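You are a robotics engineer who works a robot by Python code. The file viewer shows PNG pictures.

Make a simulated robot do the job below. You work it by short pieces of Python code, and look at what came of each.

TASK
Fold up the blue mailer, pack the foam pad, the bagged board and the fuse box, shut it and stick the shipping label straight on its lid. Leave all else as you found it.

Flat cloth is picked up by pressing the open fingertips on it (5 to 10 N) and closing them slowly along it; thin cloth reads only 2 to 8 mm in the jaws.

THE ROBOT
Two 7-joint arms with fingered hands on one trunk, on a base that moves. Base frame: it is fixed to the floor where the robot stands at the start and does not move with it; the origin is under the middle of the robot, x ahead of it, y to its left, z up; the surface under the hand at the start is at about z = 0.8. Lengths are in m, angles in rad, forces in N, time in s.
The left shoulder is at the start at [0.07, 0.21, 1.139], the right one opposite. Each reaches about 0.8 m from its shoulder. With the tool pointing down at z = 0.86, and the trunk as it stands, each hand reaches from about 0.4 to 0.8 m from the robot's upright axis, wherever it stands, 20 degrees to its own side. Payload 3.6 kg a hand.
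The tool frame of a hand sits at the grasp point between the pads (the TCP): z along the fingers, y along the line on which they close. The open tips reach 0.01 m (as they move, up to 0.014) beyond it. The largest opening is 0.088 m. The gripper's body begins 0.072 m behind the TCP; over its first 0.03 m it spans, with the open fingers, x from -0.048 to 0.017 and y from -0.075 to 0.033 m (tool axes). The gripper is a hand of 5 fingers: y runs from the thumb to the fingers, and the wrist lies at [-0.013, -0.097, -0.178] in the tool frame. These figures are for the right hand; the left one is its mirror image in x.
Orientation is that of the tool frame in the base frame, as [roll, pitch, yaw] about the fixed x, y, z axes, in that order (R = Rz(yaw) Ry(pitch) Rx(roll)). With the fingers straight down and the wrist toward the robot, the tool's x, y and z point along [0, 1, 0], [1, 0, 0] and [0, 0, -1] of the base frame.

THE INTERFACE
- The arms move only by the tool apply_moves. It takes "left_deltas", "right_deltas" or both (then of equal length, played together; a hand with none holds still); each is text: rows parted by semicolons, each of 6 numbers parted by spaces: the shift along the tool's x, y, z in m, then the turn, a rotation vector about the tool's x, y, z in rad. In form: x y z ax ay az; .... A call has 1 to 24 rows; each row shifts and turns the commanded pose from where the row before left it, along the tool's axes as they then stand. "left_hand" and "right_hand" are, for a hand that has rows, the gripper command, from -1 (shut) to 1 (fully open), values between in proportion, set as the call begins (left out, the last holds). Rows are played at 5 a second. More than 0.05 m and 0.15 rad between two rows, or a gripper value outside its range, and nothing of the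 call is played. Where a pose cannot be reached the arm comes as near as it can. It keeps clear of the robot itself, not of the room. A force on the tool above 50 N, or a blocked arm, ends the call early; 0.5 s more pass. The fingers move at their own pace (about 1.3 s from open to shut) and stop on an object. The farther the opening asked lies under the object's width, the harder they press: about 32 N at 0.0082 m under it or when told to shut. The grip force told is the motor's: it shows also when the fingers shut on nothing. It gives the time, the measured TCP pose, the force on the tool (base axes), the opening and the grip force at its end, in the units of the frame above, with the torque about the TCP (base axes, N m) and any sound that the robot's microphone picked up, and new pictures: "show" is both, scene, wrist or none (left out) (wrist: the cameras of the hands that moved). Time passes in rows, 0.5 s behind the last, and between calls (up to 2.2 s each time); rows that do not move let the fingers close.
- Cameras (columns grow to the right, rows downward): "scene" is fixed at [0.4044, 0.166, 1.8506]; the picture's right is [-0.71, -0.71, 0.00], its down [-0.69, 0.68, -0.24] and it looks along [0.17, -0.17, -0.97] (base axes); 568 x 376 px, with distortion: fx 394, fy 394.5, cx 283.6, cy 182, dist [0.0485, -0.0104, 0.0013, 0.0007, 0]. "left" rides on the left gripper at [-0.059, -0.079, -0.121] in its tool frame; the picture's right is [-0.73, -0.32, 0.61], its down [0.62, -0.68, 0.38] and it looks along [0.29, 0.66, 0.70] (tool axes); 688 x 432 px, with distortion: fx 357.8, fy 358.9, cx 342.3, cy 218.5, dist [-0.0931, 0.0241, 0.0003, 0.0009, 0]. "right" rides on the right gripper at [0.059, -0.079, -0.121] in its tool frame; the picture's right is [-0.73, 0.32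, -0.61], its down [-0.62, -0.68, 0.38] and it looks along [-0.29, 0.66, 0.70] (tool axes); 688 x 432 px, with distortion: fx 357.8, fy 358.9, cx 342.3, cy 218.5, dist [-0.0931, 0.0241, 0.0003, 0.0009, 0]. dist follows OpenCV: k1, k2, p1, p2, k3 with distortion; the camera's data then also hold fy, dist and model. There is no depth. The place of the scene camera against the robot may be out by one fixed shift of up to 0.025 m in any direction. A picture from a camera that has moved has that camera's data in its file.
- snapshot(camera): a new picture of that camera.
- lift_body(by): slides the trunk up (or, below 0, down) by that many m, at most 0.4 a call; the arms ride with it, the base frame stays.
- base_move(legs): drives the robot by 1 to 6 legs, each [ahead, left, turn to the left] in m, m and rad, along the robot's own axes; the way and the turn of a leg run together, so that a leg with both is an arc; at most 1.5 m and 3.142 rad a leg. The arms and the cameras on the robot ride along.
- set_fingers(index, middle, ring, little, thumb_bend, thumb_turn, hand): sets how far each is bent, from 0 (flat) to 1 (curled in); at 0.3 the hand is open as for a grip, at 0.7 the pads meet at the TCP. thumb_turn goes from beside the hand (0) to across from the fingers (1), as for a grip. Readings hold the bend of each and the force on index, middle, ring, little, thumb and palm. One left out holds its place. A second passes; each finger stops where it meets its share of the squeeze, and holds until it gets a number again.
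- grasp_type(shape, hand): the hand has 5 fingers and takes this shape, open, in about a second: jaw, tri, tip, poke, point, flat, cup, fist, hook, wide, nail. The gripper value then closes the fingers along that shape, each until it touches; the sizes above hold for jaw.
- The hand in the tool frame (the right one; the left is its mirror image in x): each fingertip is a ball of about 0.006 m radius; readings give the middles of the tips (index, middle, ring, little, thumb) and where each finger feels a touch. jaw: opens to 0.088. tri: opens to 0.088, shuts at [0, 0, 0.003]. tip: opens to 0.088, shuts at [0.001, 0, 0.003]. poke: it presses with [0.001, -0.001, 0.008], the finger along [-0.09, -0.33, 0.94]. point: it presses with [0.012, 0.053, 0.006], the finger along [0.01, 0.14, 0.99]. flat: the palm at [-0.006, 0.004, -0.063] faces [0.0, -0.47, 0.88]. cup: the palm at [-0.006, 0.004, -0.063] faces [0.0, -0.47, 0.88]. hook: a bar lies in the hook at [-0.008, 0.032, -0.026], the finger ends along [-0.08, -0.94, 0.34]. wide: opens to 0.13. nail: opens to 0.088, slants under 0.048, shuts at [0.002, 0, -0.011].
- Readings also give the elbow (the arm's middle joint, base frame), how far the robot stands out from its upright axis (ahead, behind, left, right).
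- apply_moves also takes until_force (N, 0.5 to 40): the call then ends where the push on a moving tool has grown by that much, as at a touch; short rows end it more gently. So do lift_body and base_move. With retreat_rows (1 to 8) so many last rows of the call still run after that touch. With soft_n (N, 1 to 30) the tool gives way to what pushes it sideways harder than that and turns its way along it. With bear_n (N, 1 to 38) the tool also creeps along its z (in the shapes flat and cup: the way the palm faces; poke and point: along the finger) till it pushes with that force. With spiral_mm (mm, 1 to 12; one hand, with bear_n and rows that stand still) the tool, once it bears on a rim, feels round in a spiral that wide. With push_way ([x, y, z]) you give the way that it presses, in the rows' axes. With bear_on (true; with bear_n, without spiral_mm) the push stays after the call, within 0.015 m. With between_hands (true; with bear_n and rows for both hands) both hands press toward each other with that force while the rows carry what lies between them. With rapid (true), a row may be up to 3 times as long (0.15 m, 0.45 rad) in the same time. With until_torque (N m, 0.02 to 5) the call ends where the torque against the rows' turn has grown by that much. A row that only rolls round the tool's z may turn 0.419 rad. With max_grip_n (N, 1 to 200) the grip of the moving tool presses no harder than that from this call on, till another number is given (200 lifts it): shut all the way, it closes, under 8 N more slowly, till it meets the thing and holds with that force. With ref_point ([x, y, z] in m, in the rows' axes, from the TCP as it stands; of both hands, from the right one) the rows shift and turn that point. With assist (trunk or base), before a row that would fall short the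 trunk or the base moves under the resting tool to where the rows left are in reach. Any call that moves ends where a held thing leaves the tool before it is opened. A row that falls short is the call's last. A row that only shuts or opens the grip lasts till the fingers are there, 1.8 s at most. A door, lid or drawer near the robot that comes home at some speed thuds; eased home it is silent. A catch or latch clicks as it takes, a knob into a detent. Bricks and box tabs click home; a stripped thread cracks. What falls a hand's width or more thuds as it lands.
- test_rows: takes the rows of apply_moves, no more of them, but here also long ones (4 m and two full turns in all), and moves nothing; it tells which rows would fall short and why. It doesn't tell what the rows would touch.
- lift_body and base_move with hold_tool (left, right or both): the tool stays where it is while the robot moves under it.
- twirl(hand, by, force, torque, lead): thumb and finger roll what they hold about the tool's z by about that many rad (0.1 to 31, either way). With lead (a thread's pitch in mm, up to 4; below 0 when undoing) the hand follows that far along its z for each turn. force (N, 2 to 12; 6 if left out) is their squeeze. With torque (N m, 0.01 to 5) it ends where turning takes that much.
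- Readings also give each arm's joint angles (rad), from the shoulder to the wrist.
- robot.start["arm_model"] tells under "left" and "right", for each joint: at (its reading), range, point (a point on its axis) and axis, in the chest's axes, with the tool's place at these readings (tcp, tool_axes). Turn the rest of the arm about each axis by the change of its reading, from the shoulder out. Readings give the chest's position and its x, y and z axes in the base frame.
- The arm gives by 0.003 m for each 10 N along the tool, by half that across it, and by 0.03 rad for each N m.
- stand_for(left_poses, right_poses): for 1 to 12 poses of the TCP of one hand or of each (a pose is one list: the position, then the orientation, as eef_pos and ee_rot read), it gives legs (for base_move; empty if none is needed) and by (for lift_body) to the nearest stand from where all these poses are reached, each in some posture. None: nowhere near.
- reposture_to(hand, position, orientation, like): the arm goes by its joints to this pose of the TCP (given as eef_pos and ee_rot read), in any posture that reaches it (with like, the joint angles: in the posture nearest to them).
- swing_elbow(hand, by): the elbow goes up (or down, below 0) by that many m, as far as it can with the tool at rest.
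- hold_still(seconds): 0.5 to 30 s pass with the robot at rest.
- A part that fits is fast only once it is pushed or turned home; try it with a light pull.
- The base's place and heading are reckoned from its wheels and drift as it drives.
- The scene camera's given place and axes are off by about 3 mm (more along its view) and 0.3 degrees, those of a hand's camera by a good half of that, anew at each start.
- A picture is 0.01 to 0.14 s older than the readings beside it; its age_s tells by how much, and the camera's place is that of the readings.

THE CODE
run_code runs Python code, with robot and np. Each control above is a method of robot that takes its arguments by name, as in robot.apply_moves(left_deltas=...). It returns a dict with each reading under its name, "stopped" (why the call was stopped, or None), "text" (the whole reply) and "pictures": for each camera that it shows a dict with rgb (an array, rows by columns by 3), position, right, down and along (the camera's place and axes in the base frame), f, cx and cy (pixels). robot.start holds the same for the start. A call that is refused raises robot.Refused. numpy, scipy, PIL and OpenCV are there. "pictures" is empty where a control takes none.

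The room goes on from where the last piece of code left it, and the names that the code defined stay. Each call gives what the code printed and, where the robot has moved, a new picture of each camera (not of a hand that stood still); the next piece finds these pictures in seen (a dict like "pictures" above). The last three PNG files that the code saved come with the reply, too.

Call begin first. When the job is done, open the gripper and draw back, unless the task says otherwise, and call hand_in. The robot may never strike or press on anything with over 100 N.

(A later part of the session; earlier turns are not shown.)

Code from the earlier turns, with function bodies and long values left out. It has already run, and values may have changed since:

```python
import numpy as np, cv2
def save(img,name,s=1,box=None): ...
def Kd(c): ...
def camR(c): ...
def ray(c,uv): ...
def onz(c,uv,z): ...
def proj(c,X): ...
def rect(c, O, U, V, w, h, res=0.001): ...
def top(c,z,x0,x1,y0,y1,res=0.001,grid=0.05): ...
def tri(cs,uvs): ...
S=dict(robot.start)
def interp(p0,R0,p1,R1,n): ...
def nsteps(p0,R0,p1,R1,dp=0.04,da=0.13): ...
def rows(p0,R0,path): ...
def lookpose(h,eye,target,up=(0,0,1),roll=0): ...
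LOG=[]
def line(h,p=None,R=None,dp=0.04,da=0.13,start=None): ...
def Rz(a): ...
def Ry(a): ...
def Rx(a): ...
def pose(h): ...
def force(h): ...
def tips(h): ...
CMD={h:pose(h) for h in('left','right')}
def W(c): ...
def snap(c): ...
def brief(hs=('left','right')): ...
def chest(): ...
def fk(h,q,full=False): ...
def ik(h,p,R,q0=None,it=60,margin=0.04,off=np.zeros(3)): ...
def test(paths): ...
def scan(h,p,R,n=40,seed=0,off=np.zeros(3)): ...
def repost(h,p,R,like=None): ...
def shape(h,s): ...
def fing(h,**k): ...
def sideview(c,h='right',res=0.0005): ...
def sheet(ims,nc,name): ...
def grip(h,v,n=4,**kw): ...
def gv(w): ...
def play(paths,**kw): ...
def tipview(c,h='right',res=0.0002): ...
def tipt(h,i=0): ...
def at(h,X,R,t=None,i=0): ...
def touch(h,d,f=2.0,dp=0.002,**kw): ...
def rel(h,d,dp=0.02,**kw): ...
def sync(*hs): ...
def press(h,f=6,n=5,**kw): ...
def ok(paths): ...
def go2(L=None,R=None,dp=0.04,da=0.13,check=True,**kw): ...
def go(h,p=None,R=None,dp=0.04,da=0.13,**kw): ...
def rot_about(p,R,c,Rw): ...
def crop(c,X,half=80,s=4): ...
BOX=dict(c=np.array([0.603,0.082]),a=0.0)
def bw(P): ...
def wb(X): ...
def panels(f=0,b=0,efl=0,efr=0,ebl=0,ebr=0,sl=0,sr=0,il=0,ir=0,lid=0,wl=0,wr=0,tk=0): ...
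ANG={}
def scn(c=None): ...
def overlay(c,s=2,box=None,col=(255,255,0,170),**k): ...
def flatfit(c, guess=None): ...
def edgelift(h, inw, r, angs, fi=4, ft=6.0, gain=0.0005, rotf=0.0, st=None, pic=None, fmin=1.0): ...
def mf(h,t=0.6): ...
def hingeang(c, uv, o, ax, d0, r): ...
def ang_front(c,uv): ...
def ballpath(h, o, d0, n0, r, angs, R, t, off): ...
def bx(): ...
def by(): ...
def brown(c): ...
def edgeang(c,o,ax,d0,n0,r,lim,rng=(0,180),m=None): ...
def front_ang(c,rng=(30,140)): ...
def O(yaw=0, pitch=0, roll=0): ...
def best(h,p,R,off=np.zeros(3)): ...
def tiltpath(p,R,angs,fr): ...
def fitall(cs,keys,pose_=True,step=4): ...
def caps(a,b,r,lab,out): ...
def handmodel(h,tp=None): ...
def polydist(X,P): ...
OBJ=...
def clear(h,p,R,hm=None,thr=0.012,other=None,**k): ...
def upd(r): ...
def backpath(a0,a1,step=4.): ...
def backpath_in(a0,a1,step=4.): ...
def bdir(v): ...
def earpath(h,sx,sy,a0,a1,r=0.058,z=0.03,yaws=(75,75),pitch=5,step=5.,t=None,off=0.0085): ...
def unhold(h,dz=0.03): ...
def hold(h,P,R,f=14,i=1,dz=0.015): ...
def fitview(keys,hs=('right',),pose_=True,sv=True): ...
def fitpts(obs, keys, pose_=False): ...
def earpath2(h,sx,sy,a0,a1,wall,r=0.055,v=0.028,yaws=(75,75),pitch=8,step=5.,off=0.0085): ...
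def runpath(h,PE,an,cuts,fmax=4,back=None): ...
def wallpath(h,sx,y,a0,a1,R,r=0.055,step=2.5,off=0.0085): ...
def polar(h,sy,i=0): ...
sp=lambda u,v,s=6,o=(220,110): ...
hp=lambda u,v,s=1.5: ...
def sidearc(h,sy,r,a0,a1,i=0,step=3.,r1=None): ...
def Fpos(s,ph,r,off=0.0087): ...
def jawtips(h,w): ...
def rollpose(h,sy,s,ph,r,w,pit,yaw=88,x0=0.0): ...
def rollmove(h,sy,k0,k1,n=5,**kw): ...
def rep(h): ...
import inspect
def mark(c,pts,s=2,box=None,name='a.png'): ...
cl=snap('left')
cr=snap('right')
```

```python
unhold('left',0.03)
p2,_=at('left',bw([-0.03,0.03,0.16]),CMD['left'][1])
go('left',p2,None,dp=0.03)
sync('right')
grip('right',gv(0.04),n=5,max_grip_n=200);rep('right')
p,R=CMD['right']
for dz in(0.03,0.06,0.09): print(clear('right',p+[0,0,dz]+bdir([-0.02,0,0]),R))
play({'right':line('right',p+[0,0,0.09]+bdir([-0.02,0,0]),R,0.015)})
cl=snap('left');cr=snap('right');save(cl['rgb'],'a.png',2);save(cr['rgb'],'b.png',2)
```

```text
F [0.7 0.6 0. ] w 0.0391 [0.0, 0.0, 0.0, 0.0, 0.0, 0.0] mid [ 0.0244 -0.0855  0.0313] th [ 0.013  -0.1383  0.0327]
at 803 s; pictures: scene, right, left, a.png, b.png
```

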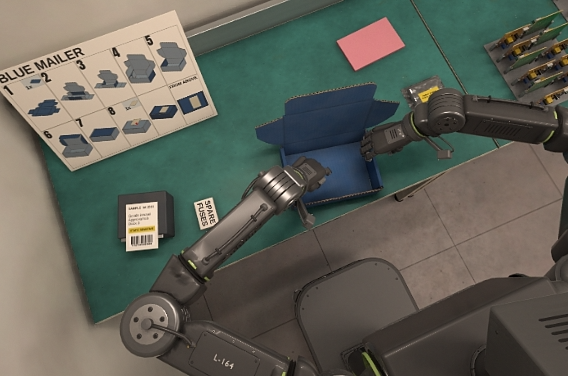

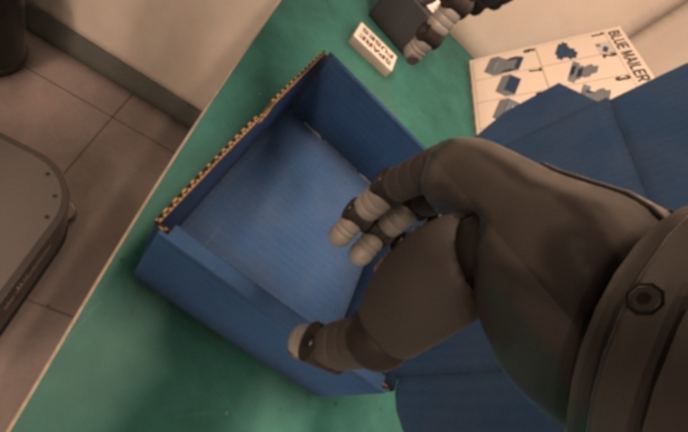

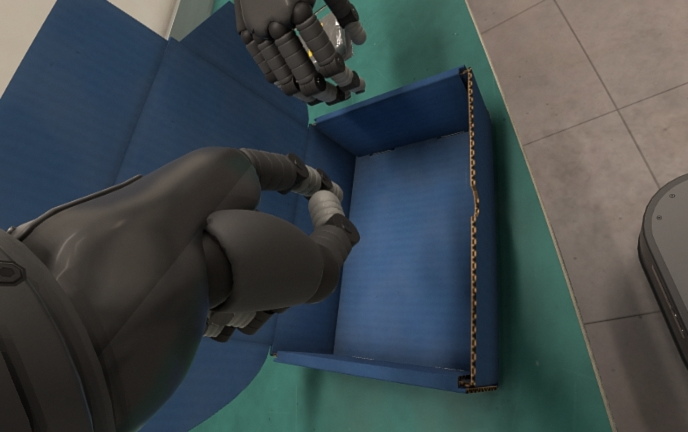

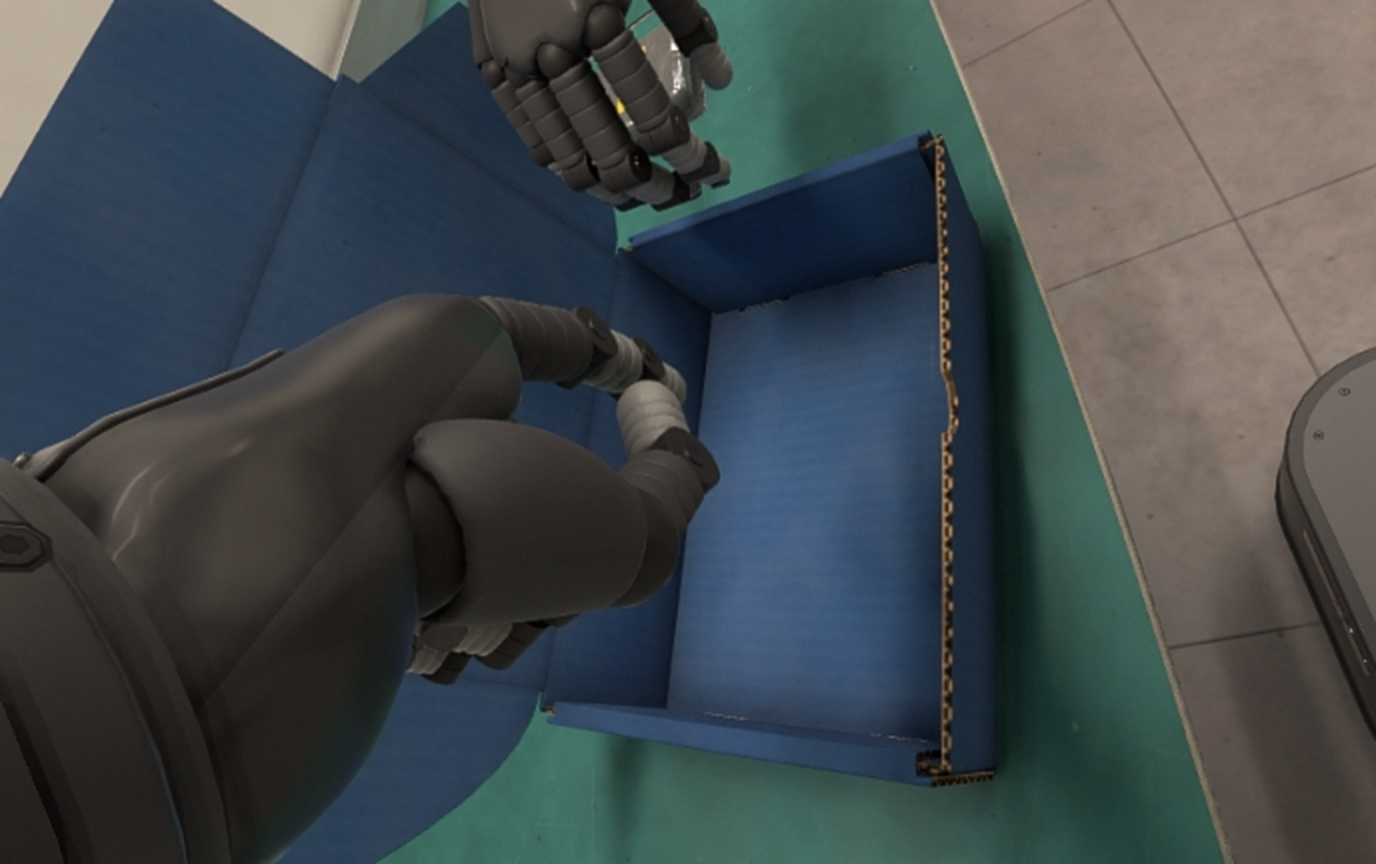

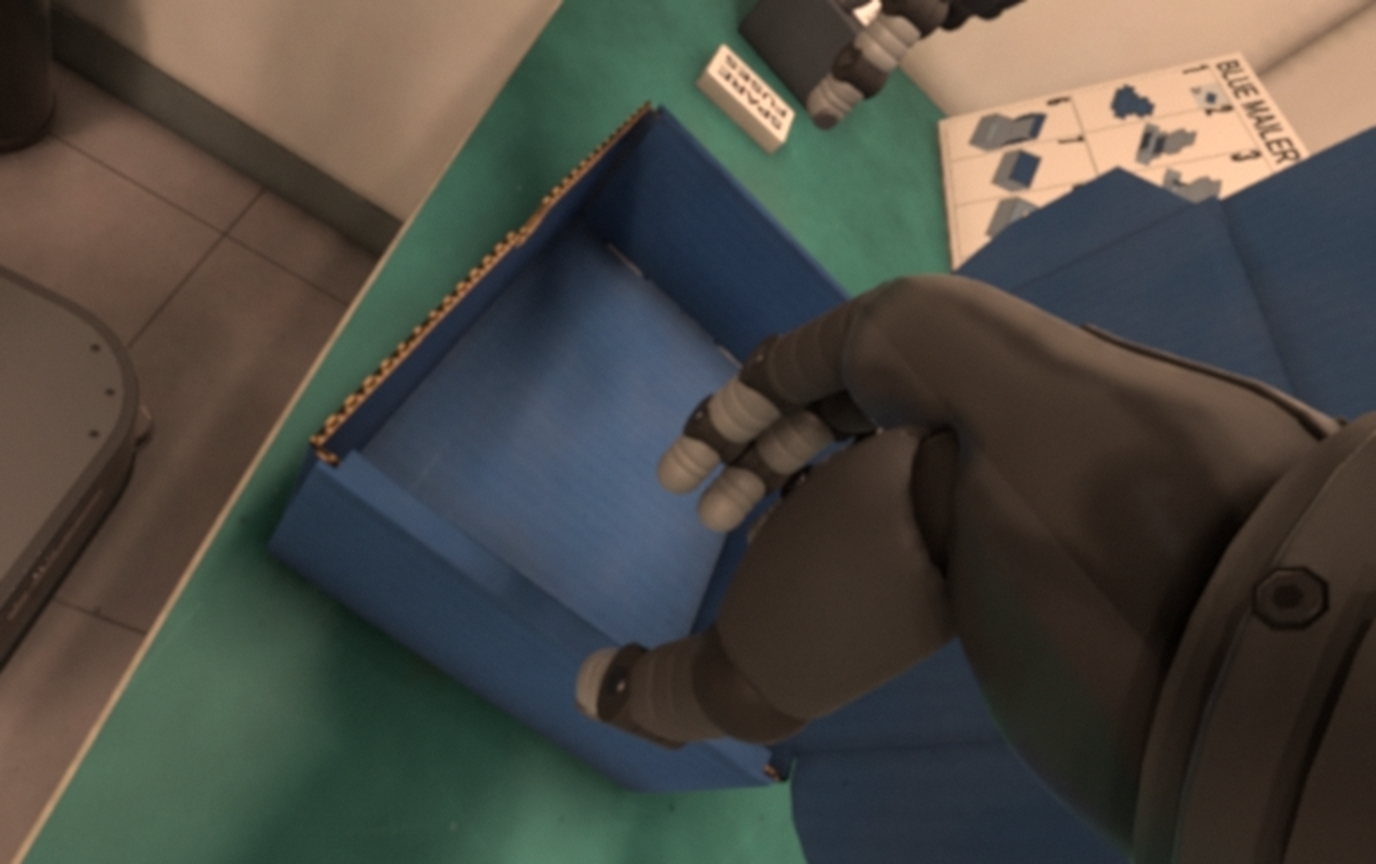

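```python
print(S['stands out'],S['robot x, y, heading'],S['trunk travel left (down, up)'],S['chest position'])
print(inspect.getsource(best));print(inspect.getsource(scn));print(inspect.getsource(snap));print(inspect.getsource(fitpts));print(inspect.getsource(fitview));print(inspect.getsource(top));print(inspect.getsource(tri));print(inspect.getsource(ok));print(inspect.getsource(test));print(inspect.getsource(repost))
print(OBJ)
for h in('left','right'): print(h,pose(h)[0],S[h+'_joint angles'],S[h+'_elbow'])
for x in(0.845,0.80,0.77,0.74):
    print(x,best('right',np.array([x,-0.21,0.805]),O(2)))
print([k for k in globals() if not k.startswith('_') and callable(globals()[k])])
```

```text
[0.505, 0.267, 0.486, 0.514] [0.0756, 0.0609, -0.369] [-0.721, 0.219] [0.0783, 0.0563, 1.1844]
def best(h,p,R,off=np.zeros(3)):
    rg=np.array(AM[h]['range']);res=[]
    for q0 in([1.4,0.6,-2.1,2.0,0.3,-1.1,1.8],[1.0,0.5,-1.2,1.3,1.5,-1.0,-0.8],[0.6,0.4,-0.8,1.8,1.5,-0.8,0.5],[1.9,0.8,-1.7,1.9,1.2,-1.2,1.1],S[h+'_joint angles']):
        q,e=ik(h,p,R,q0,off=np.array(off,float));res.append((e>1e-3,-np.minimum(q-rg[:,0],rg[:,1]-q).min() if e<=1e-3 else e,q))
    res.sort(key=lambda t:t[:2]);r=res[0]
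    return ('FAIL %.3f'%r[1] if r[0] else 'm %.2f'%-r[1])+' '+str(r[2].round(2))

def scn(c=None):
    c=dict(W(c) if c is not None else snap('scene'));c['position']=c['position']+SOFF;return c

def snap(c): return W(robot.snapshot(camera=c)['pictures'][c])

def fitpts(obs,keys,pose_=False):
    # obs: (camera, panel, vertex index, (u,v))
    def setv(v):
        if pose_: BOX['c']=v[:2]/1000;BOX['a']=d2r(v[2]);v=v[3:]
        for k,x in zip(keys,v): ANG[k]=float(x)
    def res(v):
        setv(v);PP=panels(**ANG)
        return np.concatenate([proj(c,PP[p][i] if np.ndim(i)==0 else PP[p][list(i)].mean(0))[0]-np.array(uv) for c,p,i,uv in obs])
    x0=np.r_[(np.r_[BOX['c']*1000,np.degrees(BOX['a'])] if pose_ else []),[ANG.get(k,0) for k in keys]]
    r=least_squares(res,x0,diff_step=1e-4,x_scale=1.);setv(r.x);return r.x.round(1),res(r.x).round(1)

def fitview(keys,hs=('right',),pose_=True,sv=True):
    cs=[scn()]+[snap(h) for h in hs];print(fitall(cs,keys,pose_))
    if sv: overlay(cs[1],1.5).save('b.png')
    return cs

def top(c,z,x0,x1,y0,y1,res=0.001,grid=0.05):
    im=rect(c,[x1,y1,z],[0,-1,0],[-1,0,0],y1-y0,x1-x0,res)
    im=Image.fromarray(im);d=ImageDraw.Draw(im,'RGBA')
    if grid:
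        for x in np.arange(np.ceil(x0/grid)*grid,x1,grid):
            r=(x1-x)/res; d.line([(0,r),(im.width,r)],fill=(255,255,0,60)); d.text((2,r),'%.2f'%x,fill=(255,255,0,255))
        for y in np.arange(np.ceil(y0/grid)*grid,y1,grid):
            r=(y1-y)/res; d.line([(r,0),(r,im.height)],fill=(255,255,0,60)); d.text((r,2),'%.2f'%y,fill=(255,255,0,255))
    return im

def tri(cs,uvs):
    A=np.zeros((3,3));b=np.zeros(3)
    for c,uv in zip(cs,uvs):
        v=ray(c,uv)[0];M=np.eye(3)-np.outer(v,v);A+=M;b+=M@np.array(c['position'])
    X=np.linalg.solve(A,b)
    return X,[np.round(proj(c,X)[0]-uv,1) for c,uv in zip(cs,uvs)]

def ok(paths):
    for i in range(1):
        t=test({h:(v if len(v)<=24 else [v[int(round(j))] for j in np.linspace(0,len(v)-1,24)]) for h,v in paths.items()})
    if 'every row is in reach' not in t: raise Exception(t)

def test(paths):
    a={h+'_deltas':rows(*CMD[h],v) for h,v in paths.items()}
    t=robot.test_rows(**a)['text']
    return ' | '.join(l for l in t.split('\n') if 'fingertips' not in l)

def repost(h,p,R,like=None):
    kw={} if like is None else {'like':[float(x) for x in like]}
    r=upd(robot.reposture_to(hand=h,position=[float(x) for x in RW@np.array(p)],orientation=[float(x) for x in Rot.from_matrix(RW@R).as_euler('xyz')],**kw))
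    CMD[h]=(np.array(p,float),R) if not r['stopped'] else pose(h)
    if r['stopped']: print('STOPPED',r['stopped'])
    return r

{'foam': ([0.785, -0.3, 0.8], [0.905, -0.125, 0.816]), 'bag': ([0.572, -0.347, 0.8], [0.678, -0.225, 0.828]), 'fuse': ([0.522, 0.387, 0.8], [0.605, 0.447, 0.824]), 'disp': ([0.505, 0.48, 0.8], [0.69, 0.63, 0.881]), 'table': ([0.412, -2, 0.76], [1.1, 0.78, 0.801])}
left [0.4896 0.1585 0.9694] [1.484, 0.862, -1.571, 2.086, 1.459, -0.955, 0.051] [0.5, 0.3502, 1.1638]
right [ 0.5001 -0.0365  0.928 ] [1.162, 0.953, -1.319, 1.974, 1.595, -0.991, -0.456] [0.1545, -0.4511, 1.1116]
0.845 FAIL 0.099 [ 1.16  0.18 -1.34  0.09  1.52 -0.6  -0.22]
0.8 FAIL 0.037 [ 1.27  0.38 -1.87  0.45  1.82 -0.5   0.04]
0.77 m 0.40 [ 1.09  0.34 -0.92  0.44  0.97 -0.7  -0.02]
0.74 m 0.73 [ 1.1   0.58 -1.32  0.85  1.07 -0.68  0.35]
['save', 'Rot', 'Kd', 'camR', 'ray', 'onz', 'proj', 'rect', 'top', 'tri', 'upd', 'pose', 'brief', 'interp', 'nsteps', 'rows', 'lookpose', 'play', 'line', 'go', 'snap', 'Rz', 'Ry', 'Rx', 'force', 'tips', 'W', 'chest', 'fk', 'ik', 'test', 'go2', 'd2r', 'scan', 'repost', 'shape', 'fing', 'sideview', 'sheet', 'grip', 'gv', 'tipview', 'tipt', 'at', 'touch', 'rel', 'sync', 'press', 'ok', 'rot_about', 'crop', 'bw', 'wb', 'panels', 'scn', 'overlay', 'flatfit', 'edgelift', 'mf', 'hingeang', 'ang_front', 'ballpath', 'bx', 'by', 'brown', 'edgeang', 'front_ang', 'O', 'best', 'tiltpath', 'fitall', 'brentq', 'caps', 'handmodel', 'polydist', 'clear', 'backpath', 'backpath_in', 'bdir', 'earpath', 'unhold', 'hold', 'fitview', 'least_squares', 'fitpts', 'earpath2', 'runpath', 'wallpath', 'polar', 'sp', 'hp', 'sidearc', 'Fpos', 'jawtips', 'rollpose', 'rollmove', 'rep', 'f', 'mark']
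at 803 s; pictures: none, as the robot has not moved
```

```python
print(best('left',np.array([0.46,0.33,1.0]),O(-50)),best('right',np.array([0.48,-0.23,0.98]),O(30)))
go2(L=([0.46,0.33,1.0],O(-55)),R=([0.48,-0.23,0.98],O(35)),dp=0.03)
shape('right','wide')
cs=scn();save(cs['rgb'],'a.png',2)
print(S['stands out'],S['left_elbow'],S['right_elbow'],S['right_fingertips'])
C_before=[snap('left'),snap('right'),cs]
```

```text
m 0.27 [ 0.61  1.39 -0.57  2.24  1.57 -1.06 -0.12] m 0.32 [ 0.48  1.57 -0.57  2.19  1.44 -0.85  0.13]
[0.508, 0.267, 0.578, 0.582] [0.3805, 0.4898, 1.1805] [-0.0218, -0.4601, 1.1817] [[0.0053, 0.0708, -0.0123], [-0.0097, 0.0674, -0.0074], [-0.0234, 0.0692, -0.012], [-0.0378, 0.0606, -0.0276], [-0.0009, -0.0708, -0.0109]]
at 806 s; pictures: scene, right, left, a.png
```

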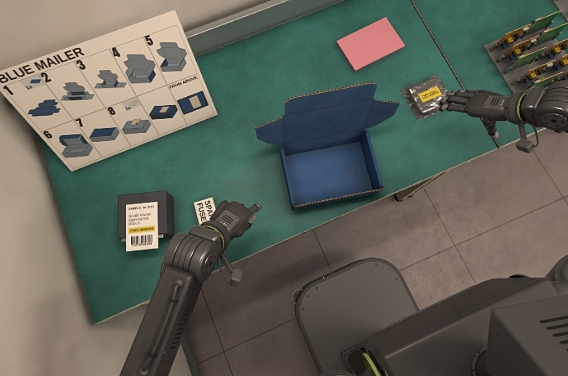

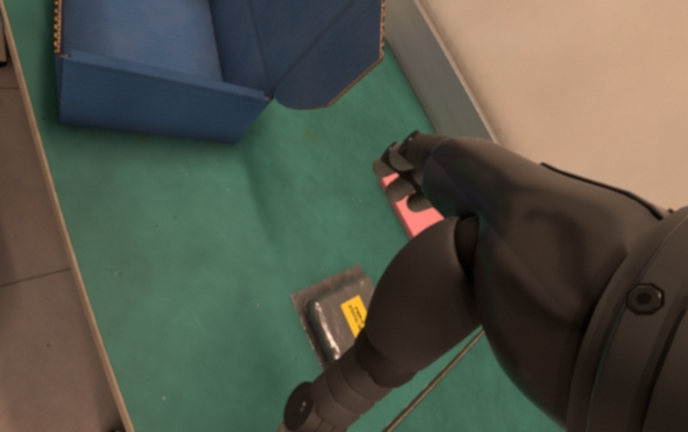

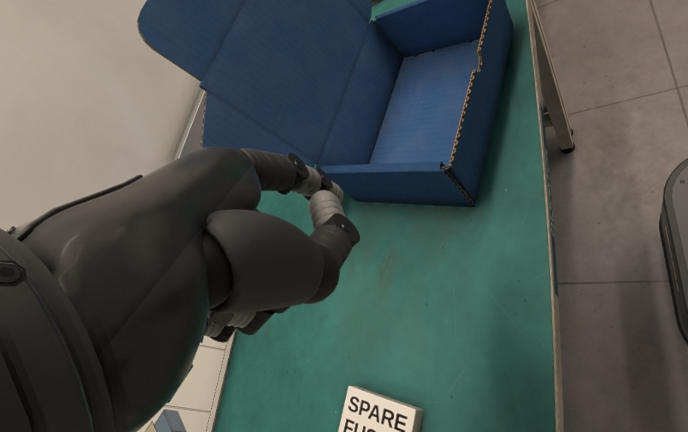

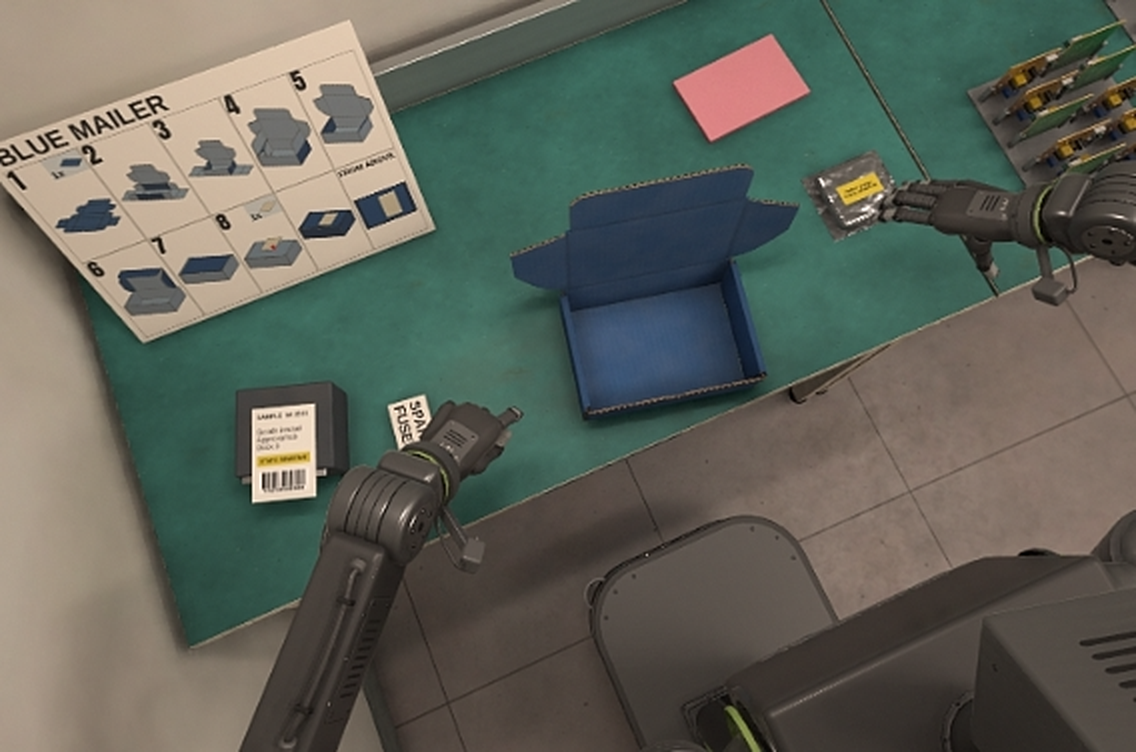

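```python
cl,cr,cs=C_before
ANG['b']=88;ANG['f']=90
print(fitall([cs,cl,cr],['b','lid'],True));print(BOX,ANG)
overlay(cl,3,(130,0,560,230)).save('a.png');overlay(cs,5,(245,70,410,220)).save('b.png')
top(cs,0.816,0.55,0.95,-0.40,-0.05,0.0005).save('c.png')
```

```text
(array([0.5295, 0.0727]), np.float64(-12.16), {'b': 85.5, 'lid': -0.7})
{'c': array([0.5295, 0.0727]), 'a': np.float64(-0.212196749419435)} {'f': 90, 'b': 85.49323882809134, 'lid': -0.6767419523339424, 'wr': 4.767788747660105, 'ebr': 88, 'efr': 91, 'efl': 90, 'ebl': 90, 'sl': 90, 'il': 180, 'ir': 180, 'sr': 90}
at 806 s; pictures: a.png, b.png, c.png
```

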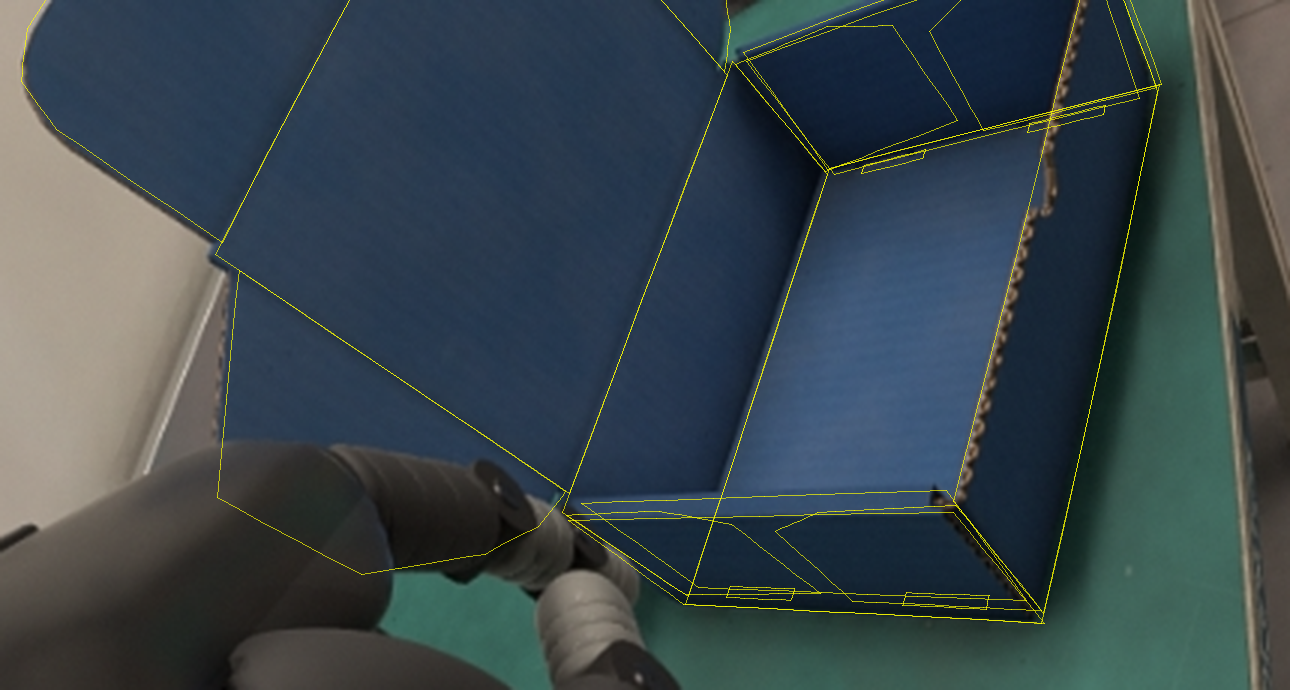

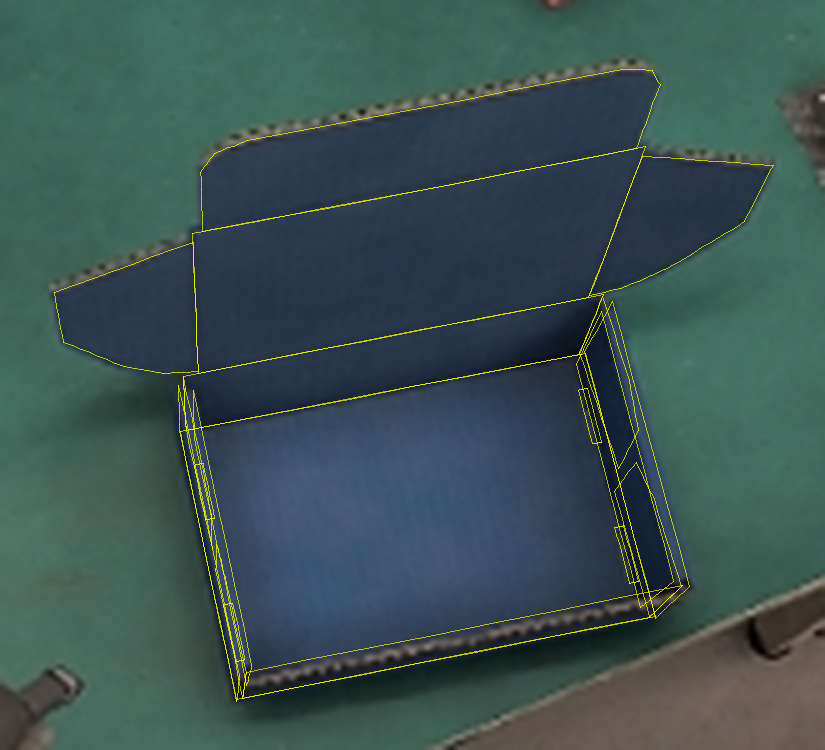

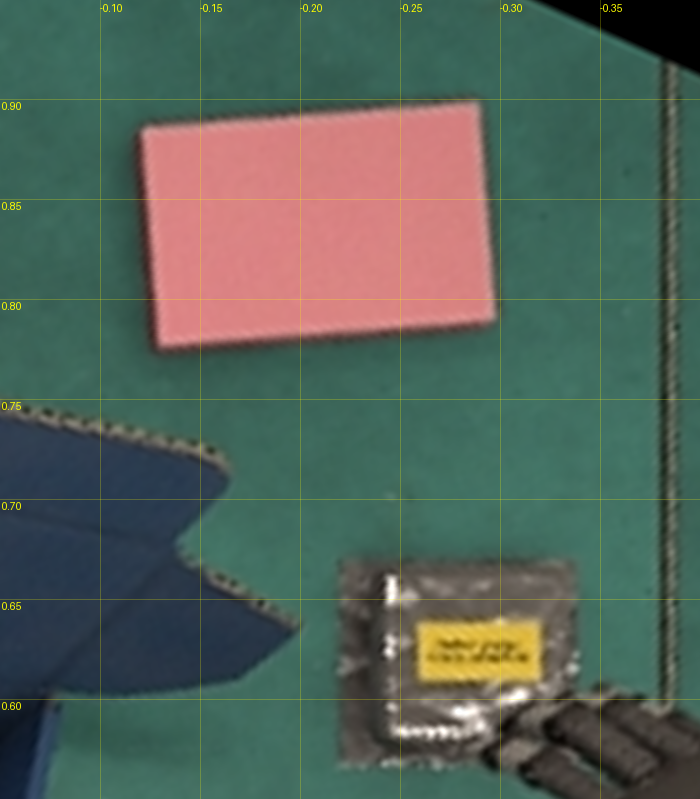

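```python
ya=np.degrees(BOX['a'])
r=upd(robot.base_move(legs=[[0.10,0,0]]));sync('left','right');print(r['stopped'],S['robot x, y, heading'],pose('left')[0],pose('right')[0])
print(best('right',np.array([0.838,-0.209,0.80]),O(4.5)),best('right',np.array([0.838,-0.209,0.93]),O(4.5)))
go('right',[0.70,-0.26,0.94],O(4.5),dp=0.03)
c1=snap('right');save(c1['rgb'],'a.png',2)
```

```text
None [0.1703, 0.0201, -0.369] [0.5628 0.3318 1.0005] [ 0.5784 -0.2306  0.9833]
m 0.75 [ 1.09  0.57 -1.31  0.83  1.11 -0.66  0.26] m 0.68 [ 1.55  0.73 -1.81  1.12  1.39 -0.73  0.45]
at 810 s; pictures: scene, right, left, a.png
```

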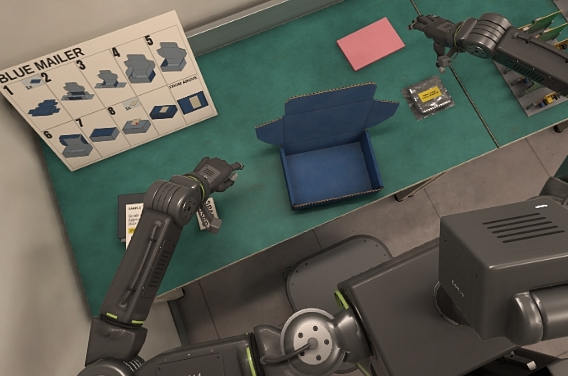

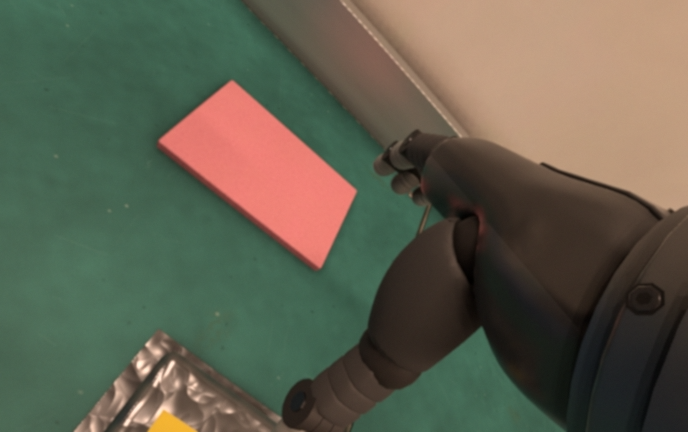

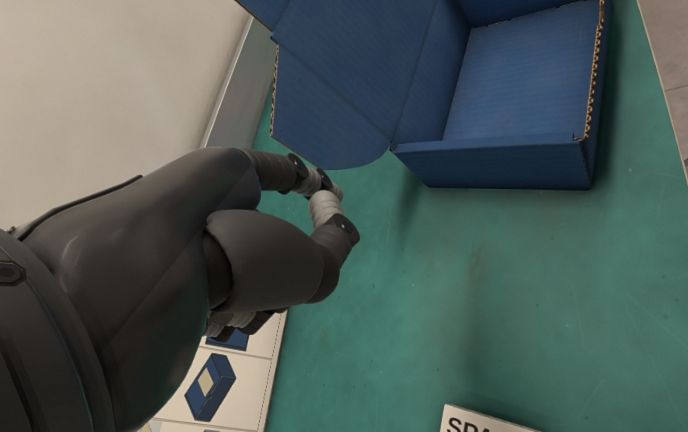

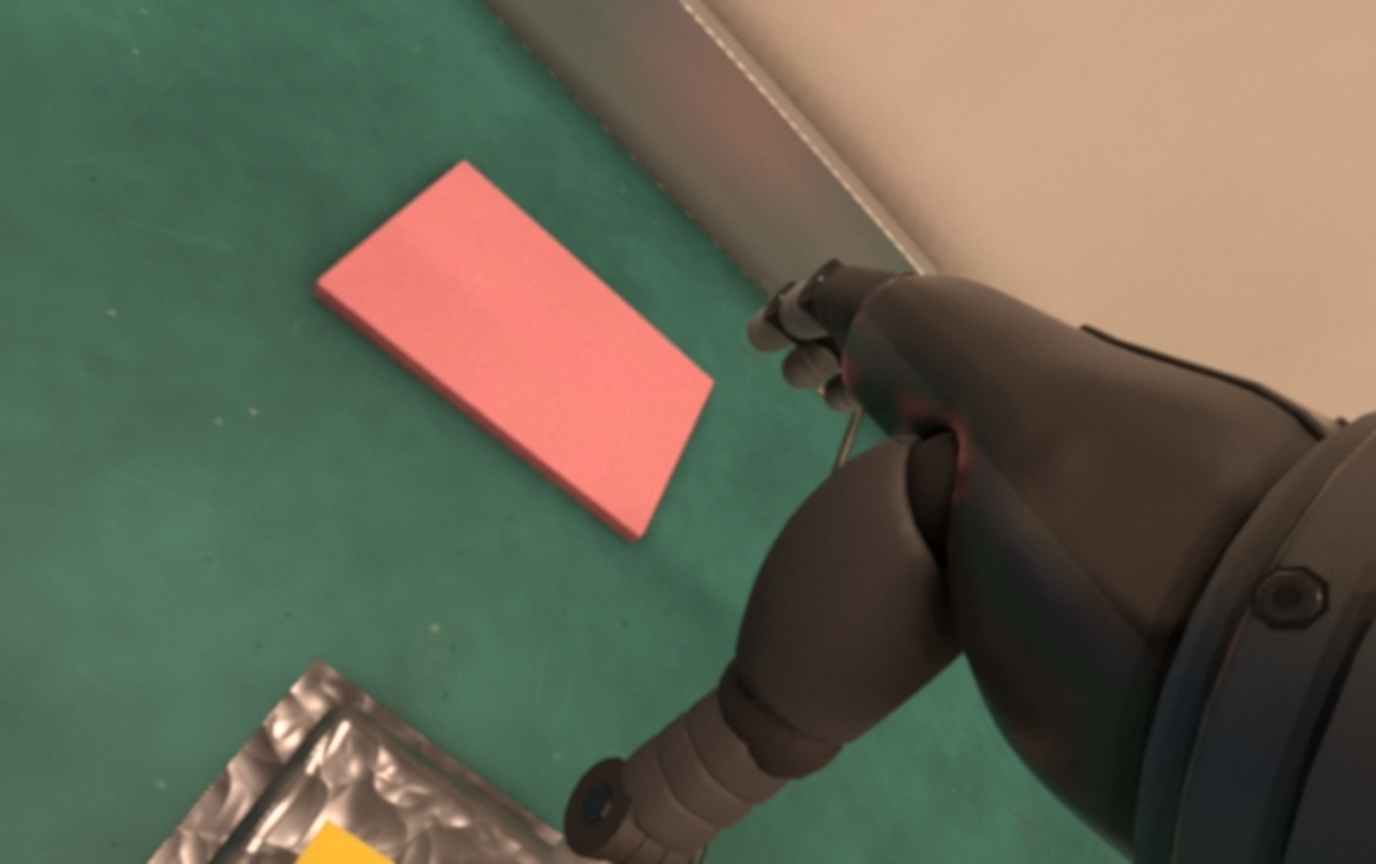

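```python
uv=np.array([[316,283],[464,158],[715,381],[641,533]])/2-0.25
for z in(0.809,0.811,0.816):
    P=onz(c1,uv,z);print(z,P[:,:2].round(4).tolist(),P.mean(0).round(4),[np.linalg.norm(P[i]-P[(i+1)%4]).round(4) for i in range(4)],np.degrees(np.arctan2(*(P[1]-P[0]+P[2]-P[3])[[1,0]])))
print(onz(c1,np.array([[316,293],[636,543]])/2-0.25,0.801))
save(c1['rgb'],'a.png',5,(140,60,380,290))
cl=snap('left');overlay(cl,3,(250,0,650,230)).save('b.png')
```

```text
0.809 [[0.7818, -0.1308], [0.8929, -0.1208], [0.9065, -0.2912], [0.7977, -0.2985]] [ 0.8448 -0.2103  0.809 ] [np.float64(0.1115), np.float64(0.171), np.float64(0.109), np.float64(0.1684)] 4.4853641845580166
0.811 [[0.7805, -0.1314], [0.8907, -0.1215], [0.9042, -0.2906], [0.7963, -0.2978]] [ 0.8429 -0.2103  0.811 ] [np.float64(0.1107), np.float64(0.1696), np.float64(0.1082), np.float64(0.1671)] 4.485364184558025
0.816 [[0.7772, -0.133], [0.8852, -0.1232], [0.8985, -0.289], [0.7927, -0.296]] [ 0.8384 -0.2103  0.816 ] [np.float64(0.1084), np.float64(0.1663), np.float64(0.106), np.float64(0.1638)] 4.485364184558016
[[ 0.7836 -0.1315  0.801 ]
 [ 0.7975 -0.3017  0.801 ]]
at 810 s; pictures: a.png, b.png
```

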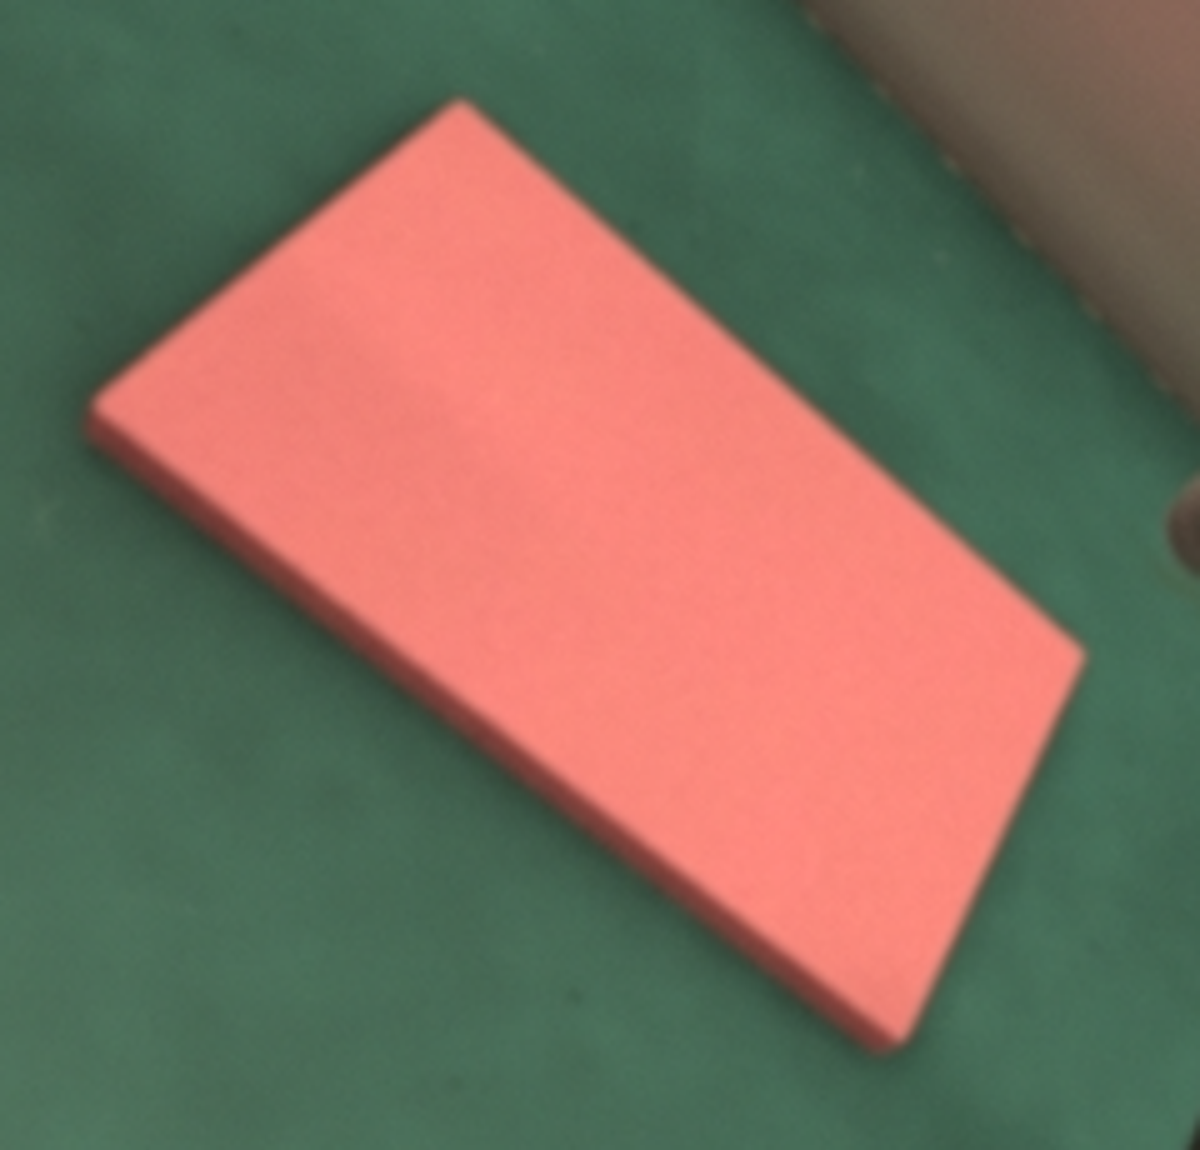

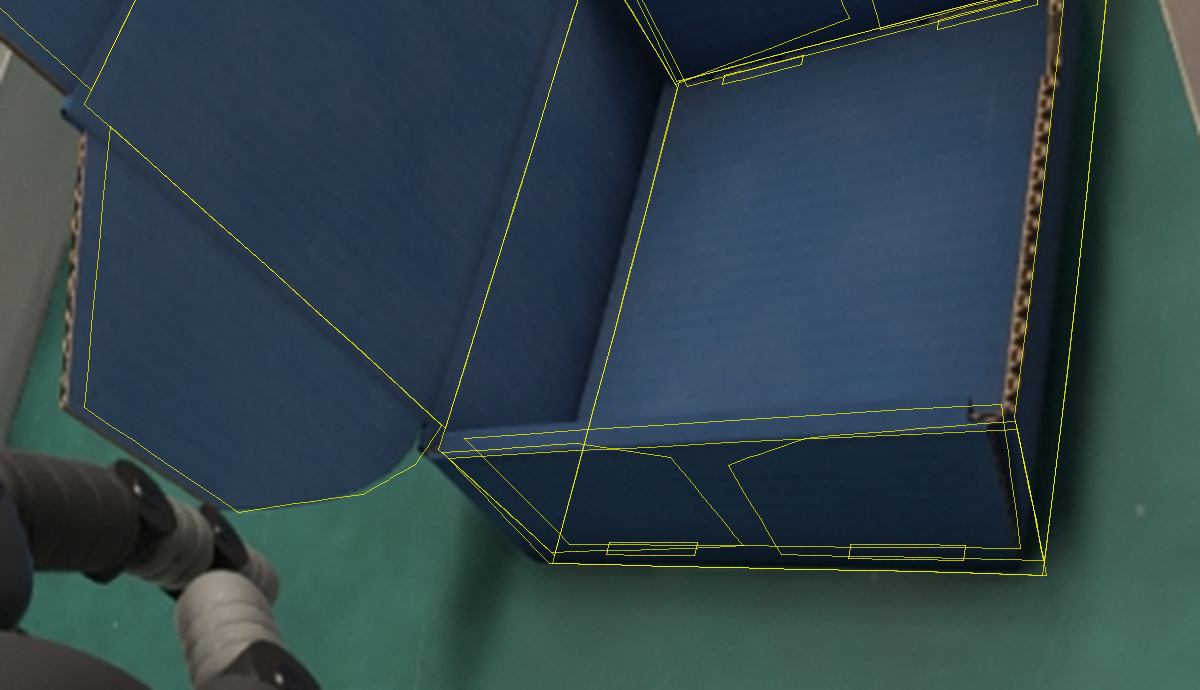

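```python
for v in(0.9,0.8,0.7,0.6,0.5):
    grip('right',v,n=3);print(v,S['right_grip_width'],np.round(S['right_fingertips'],4).tolist(),S['right_bend'])
grip('right',1,n=3)
```

```text
0.9 0.1243 [[0.0053, 0.0663, -0.0092], [-0.0096, 0.0684, -0.0095], [-0.0231, 0.0687, -0.0122], [-0.038, 0.0627, -0.0297], [0.0003, -0.0681, -0.0099]] [0.17, 0.18, 0.15, 0.02, 0.0, 1.0]
0.8 0.1165 [[0.0058, 0.0638, -0.0067], [-0.0092, 0.0646, -0.0048], [-0.0229, 0.0652, -0.0093], [-0.0377, 0.0612, -0.0267], [-0.0001, -0.0653, -0.0076]] [0.2, 0.2, 0.18, 0.08, 0.0, 1.0]
0.7 0.1111 [[0.0052, 0.0602, -0.0051], [-0.0088, 0.0611, -0.003], [-0.023, 0.0624, -0.0066], [-0.0354, 0.0584, -0.0233], [0.0001, -0.0605, -0.0054]] [0.23, 0.23, 0.2, 0.14, 0.0, 1.0]
0.6 0.1021 [[0.0049, 0.0569, -0.002], [-0.0089, 0.0579, -0.0008], [-0.0235, 0.0571, -0.0035], [-0.0362, 0.0543, -0.0207], [-0.0005, -0.0581, -0.0025]] [0.26, 0.25, 0.24, 0.18, 0.04, 0.98]
0.5 0.0978 [[0.0048, 0.0539, -0.0014], [-0.0086, 0.055, 0.0015], [-0.0231, 0.0553, -0.0021], [-0.0352, 0.0524, -0.0189], [0.0007, -0.0548, -0.0008]] [0.28, 0.27, 0.26, 0.24, 0.16, 0.97]
at 818 s; pictures: scene
```

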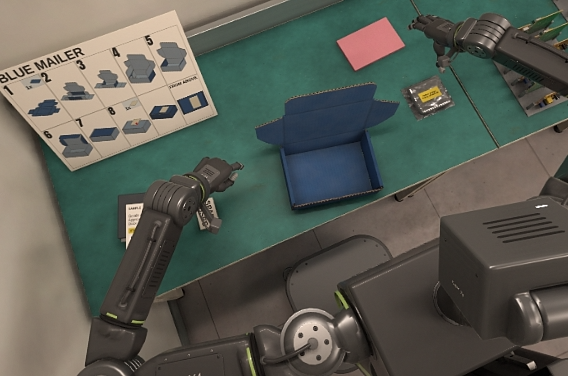

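```python
FC=np.array([0.8435,-0.2103]);Rf=O(4.5,0.7,-4)
go('right',[FC[0],FC[1]+0.002,0.86],Rf,dp=0.03)
go('right',[FC[0],FC[1]+0.002,0.812],Rf,dp=0.015)
print(tips('right').round(4),force('right'))
c=snap('right');save(c['rgb'],'a.png',2)
```

```text
[[ 0.9137 -0.1961  0.8224]
 [ 0.9158 -0.2099  0.8221]
 [ 0.9182 -0.2244  0.8263]
 [ 0.9134 -0.2393  0.8444]
 [ 0.7743 -0.2125  0.8224]] [ 0.5747 -0.0983  0.    ]
at 821 s; pictures: scene, right, a.png
```

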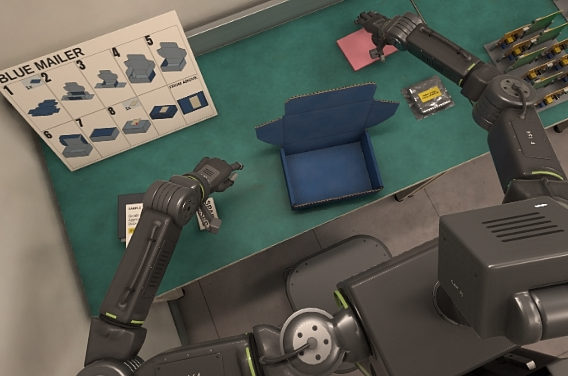

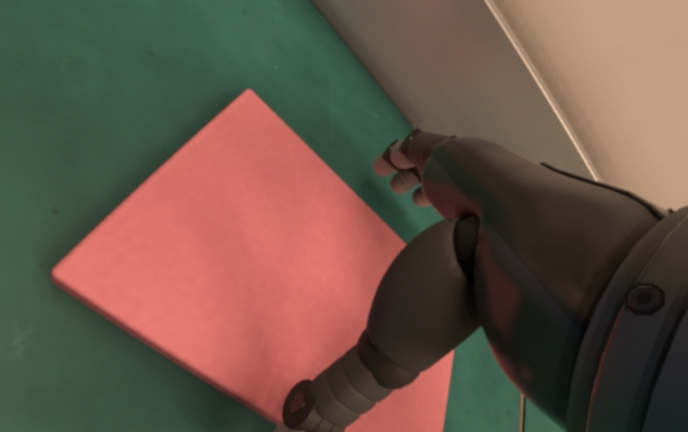

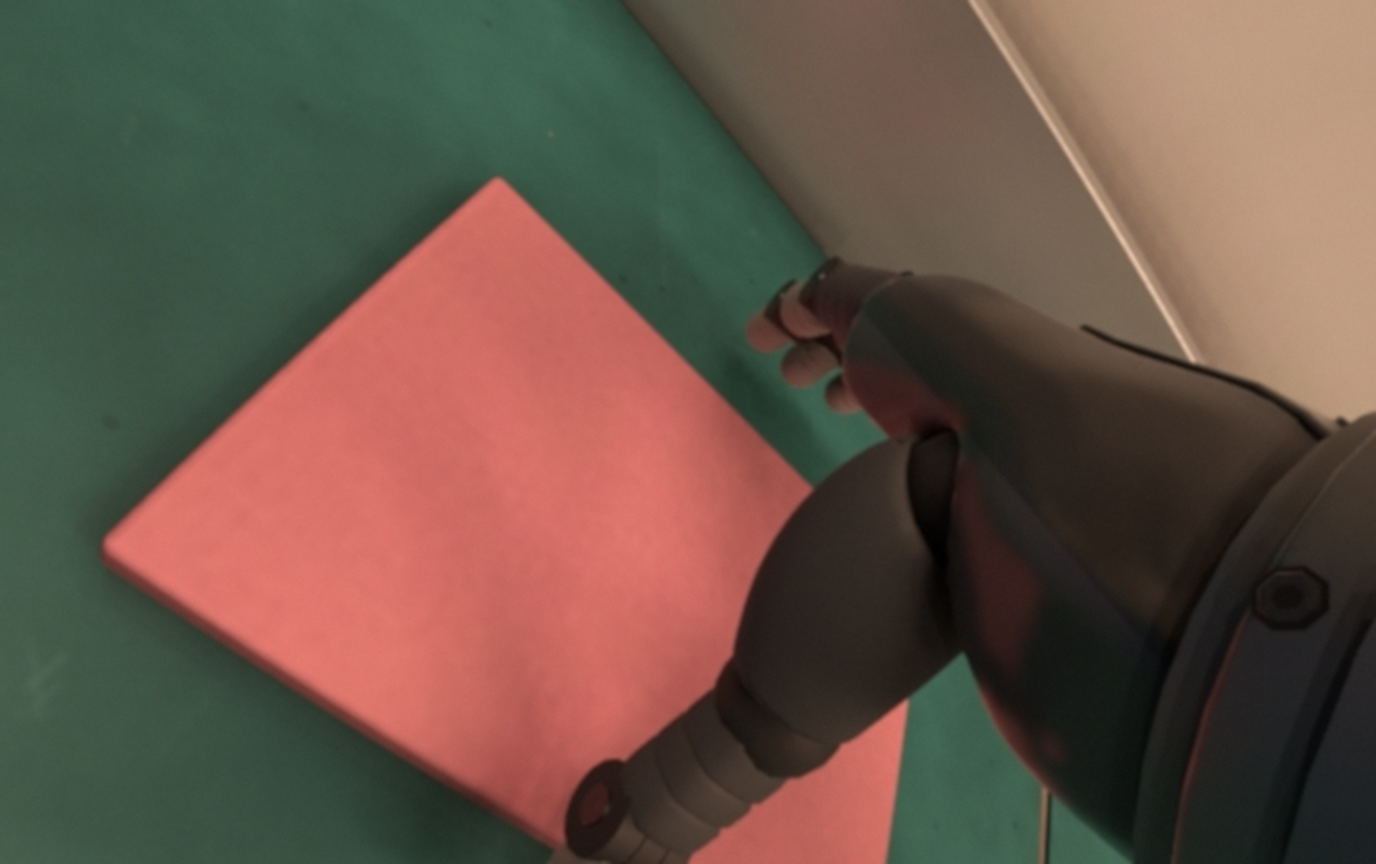

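```python
print(tri([c1,c],[np.array([316,283])/2-.25,np.array([102,545])/2-.25]),tri([c1,c],[np.array([464,158])/2-.25,np.array([498,174])/2-.25]))
grip('right',0.88,n=3)
touch('right',[0,0,-0.02],1.5,0.002)
print(tips('right').round(4),force('right'),S['right_finger forces'],pose('right')[0])
c2=snap('right');save(c2['rgb'],'a.png',2)
```

```text
(array([ 0.7826, -0.1311,  0.8081]), [array([0.8, 0.3]), array([-2.5, -0.8])]) (array([ 0.8809, -0.1246,  0.8194]), [array([-0.2,  0.3]), array([ 0.5, -0.8])])
>> stopped in row 9 (right hand): the force on the tool changed by as much as was asked; the commanded pose now lies on the row's line, as far along as the tool got
[[ 0.9105 -0.1972  0.8053]
 [ 0.9119 -0.2106  0.8056]
 [ 0.914  -0.225   0.8103]
 [ 0.9103 -0.2382  0.8289]
 [ 0.7763 -0.2121  0.8049]] [-0.2536 -1.2789  1.    ] [0.0, 0.0, 0.0, 0.0, 0.7, 0.1] [ 0.8446 -0.208   0.7967]
at 825 s; pictures: scene, right, a.png
```

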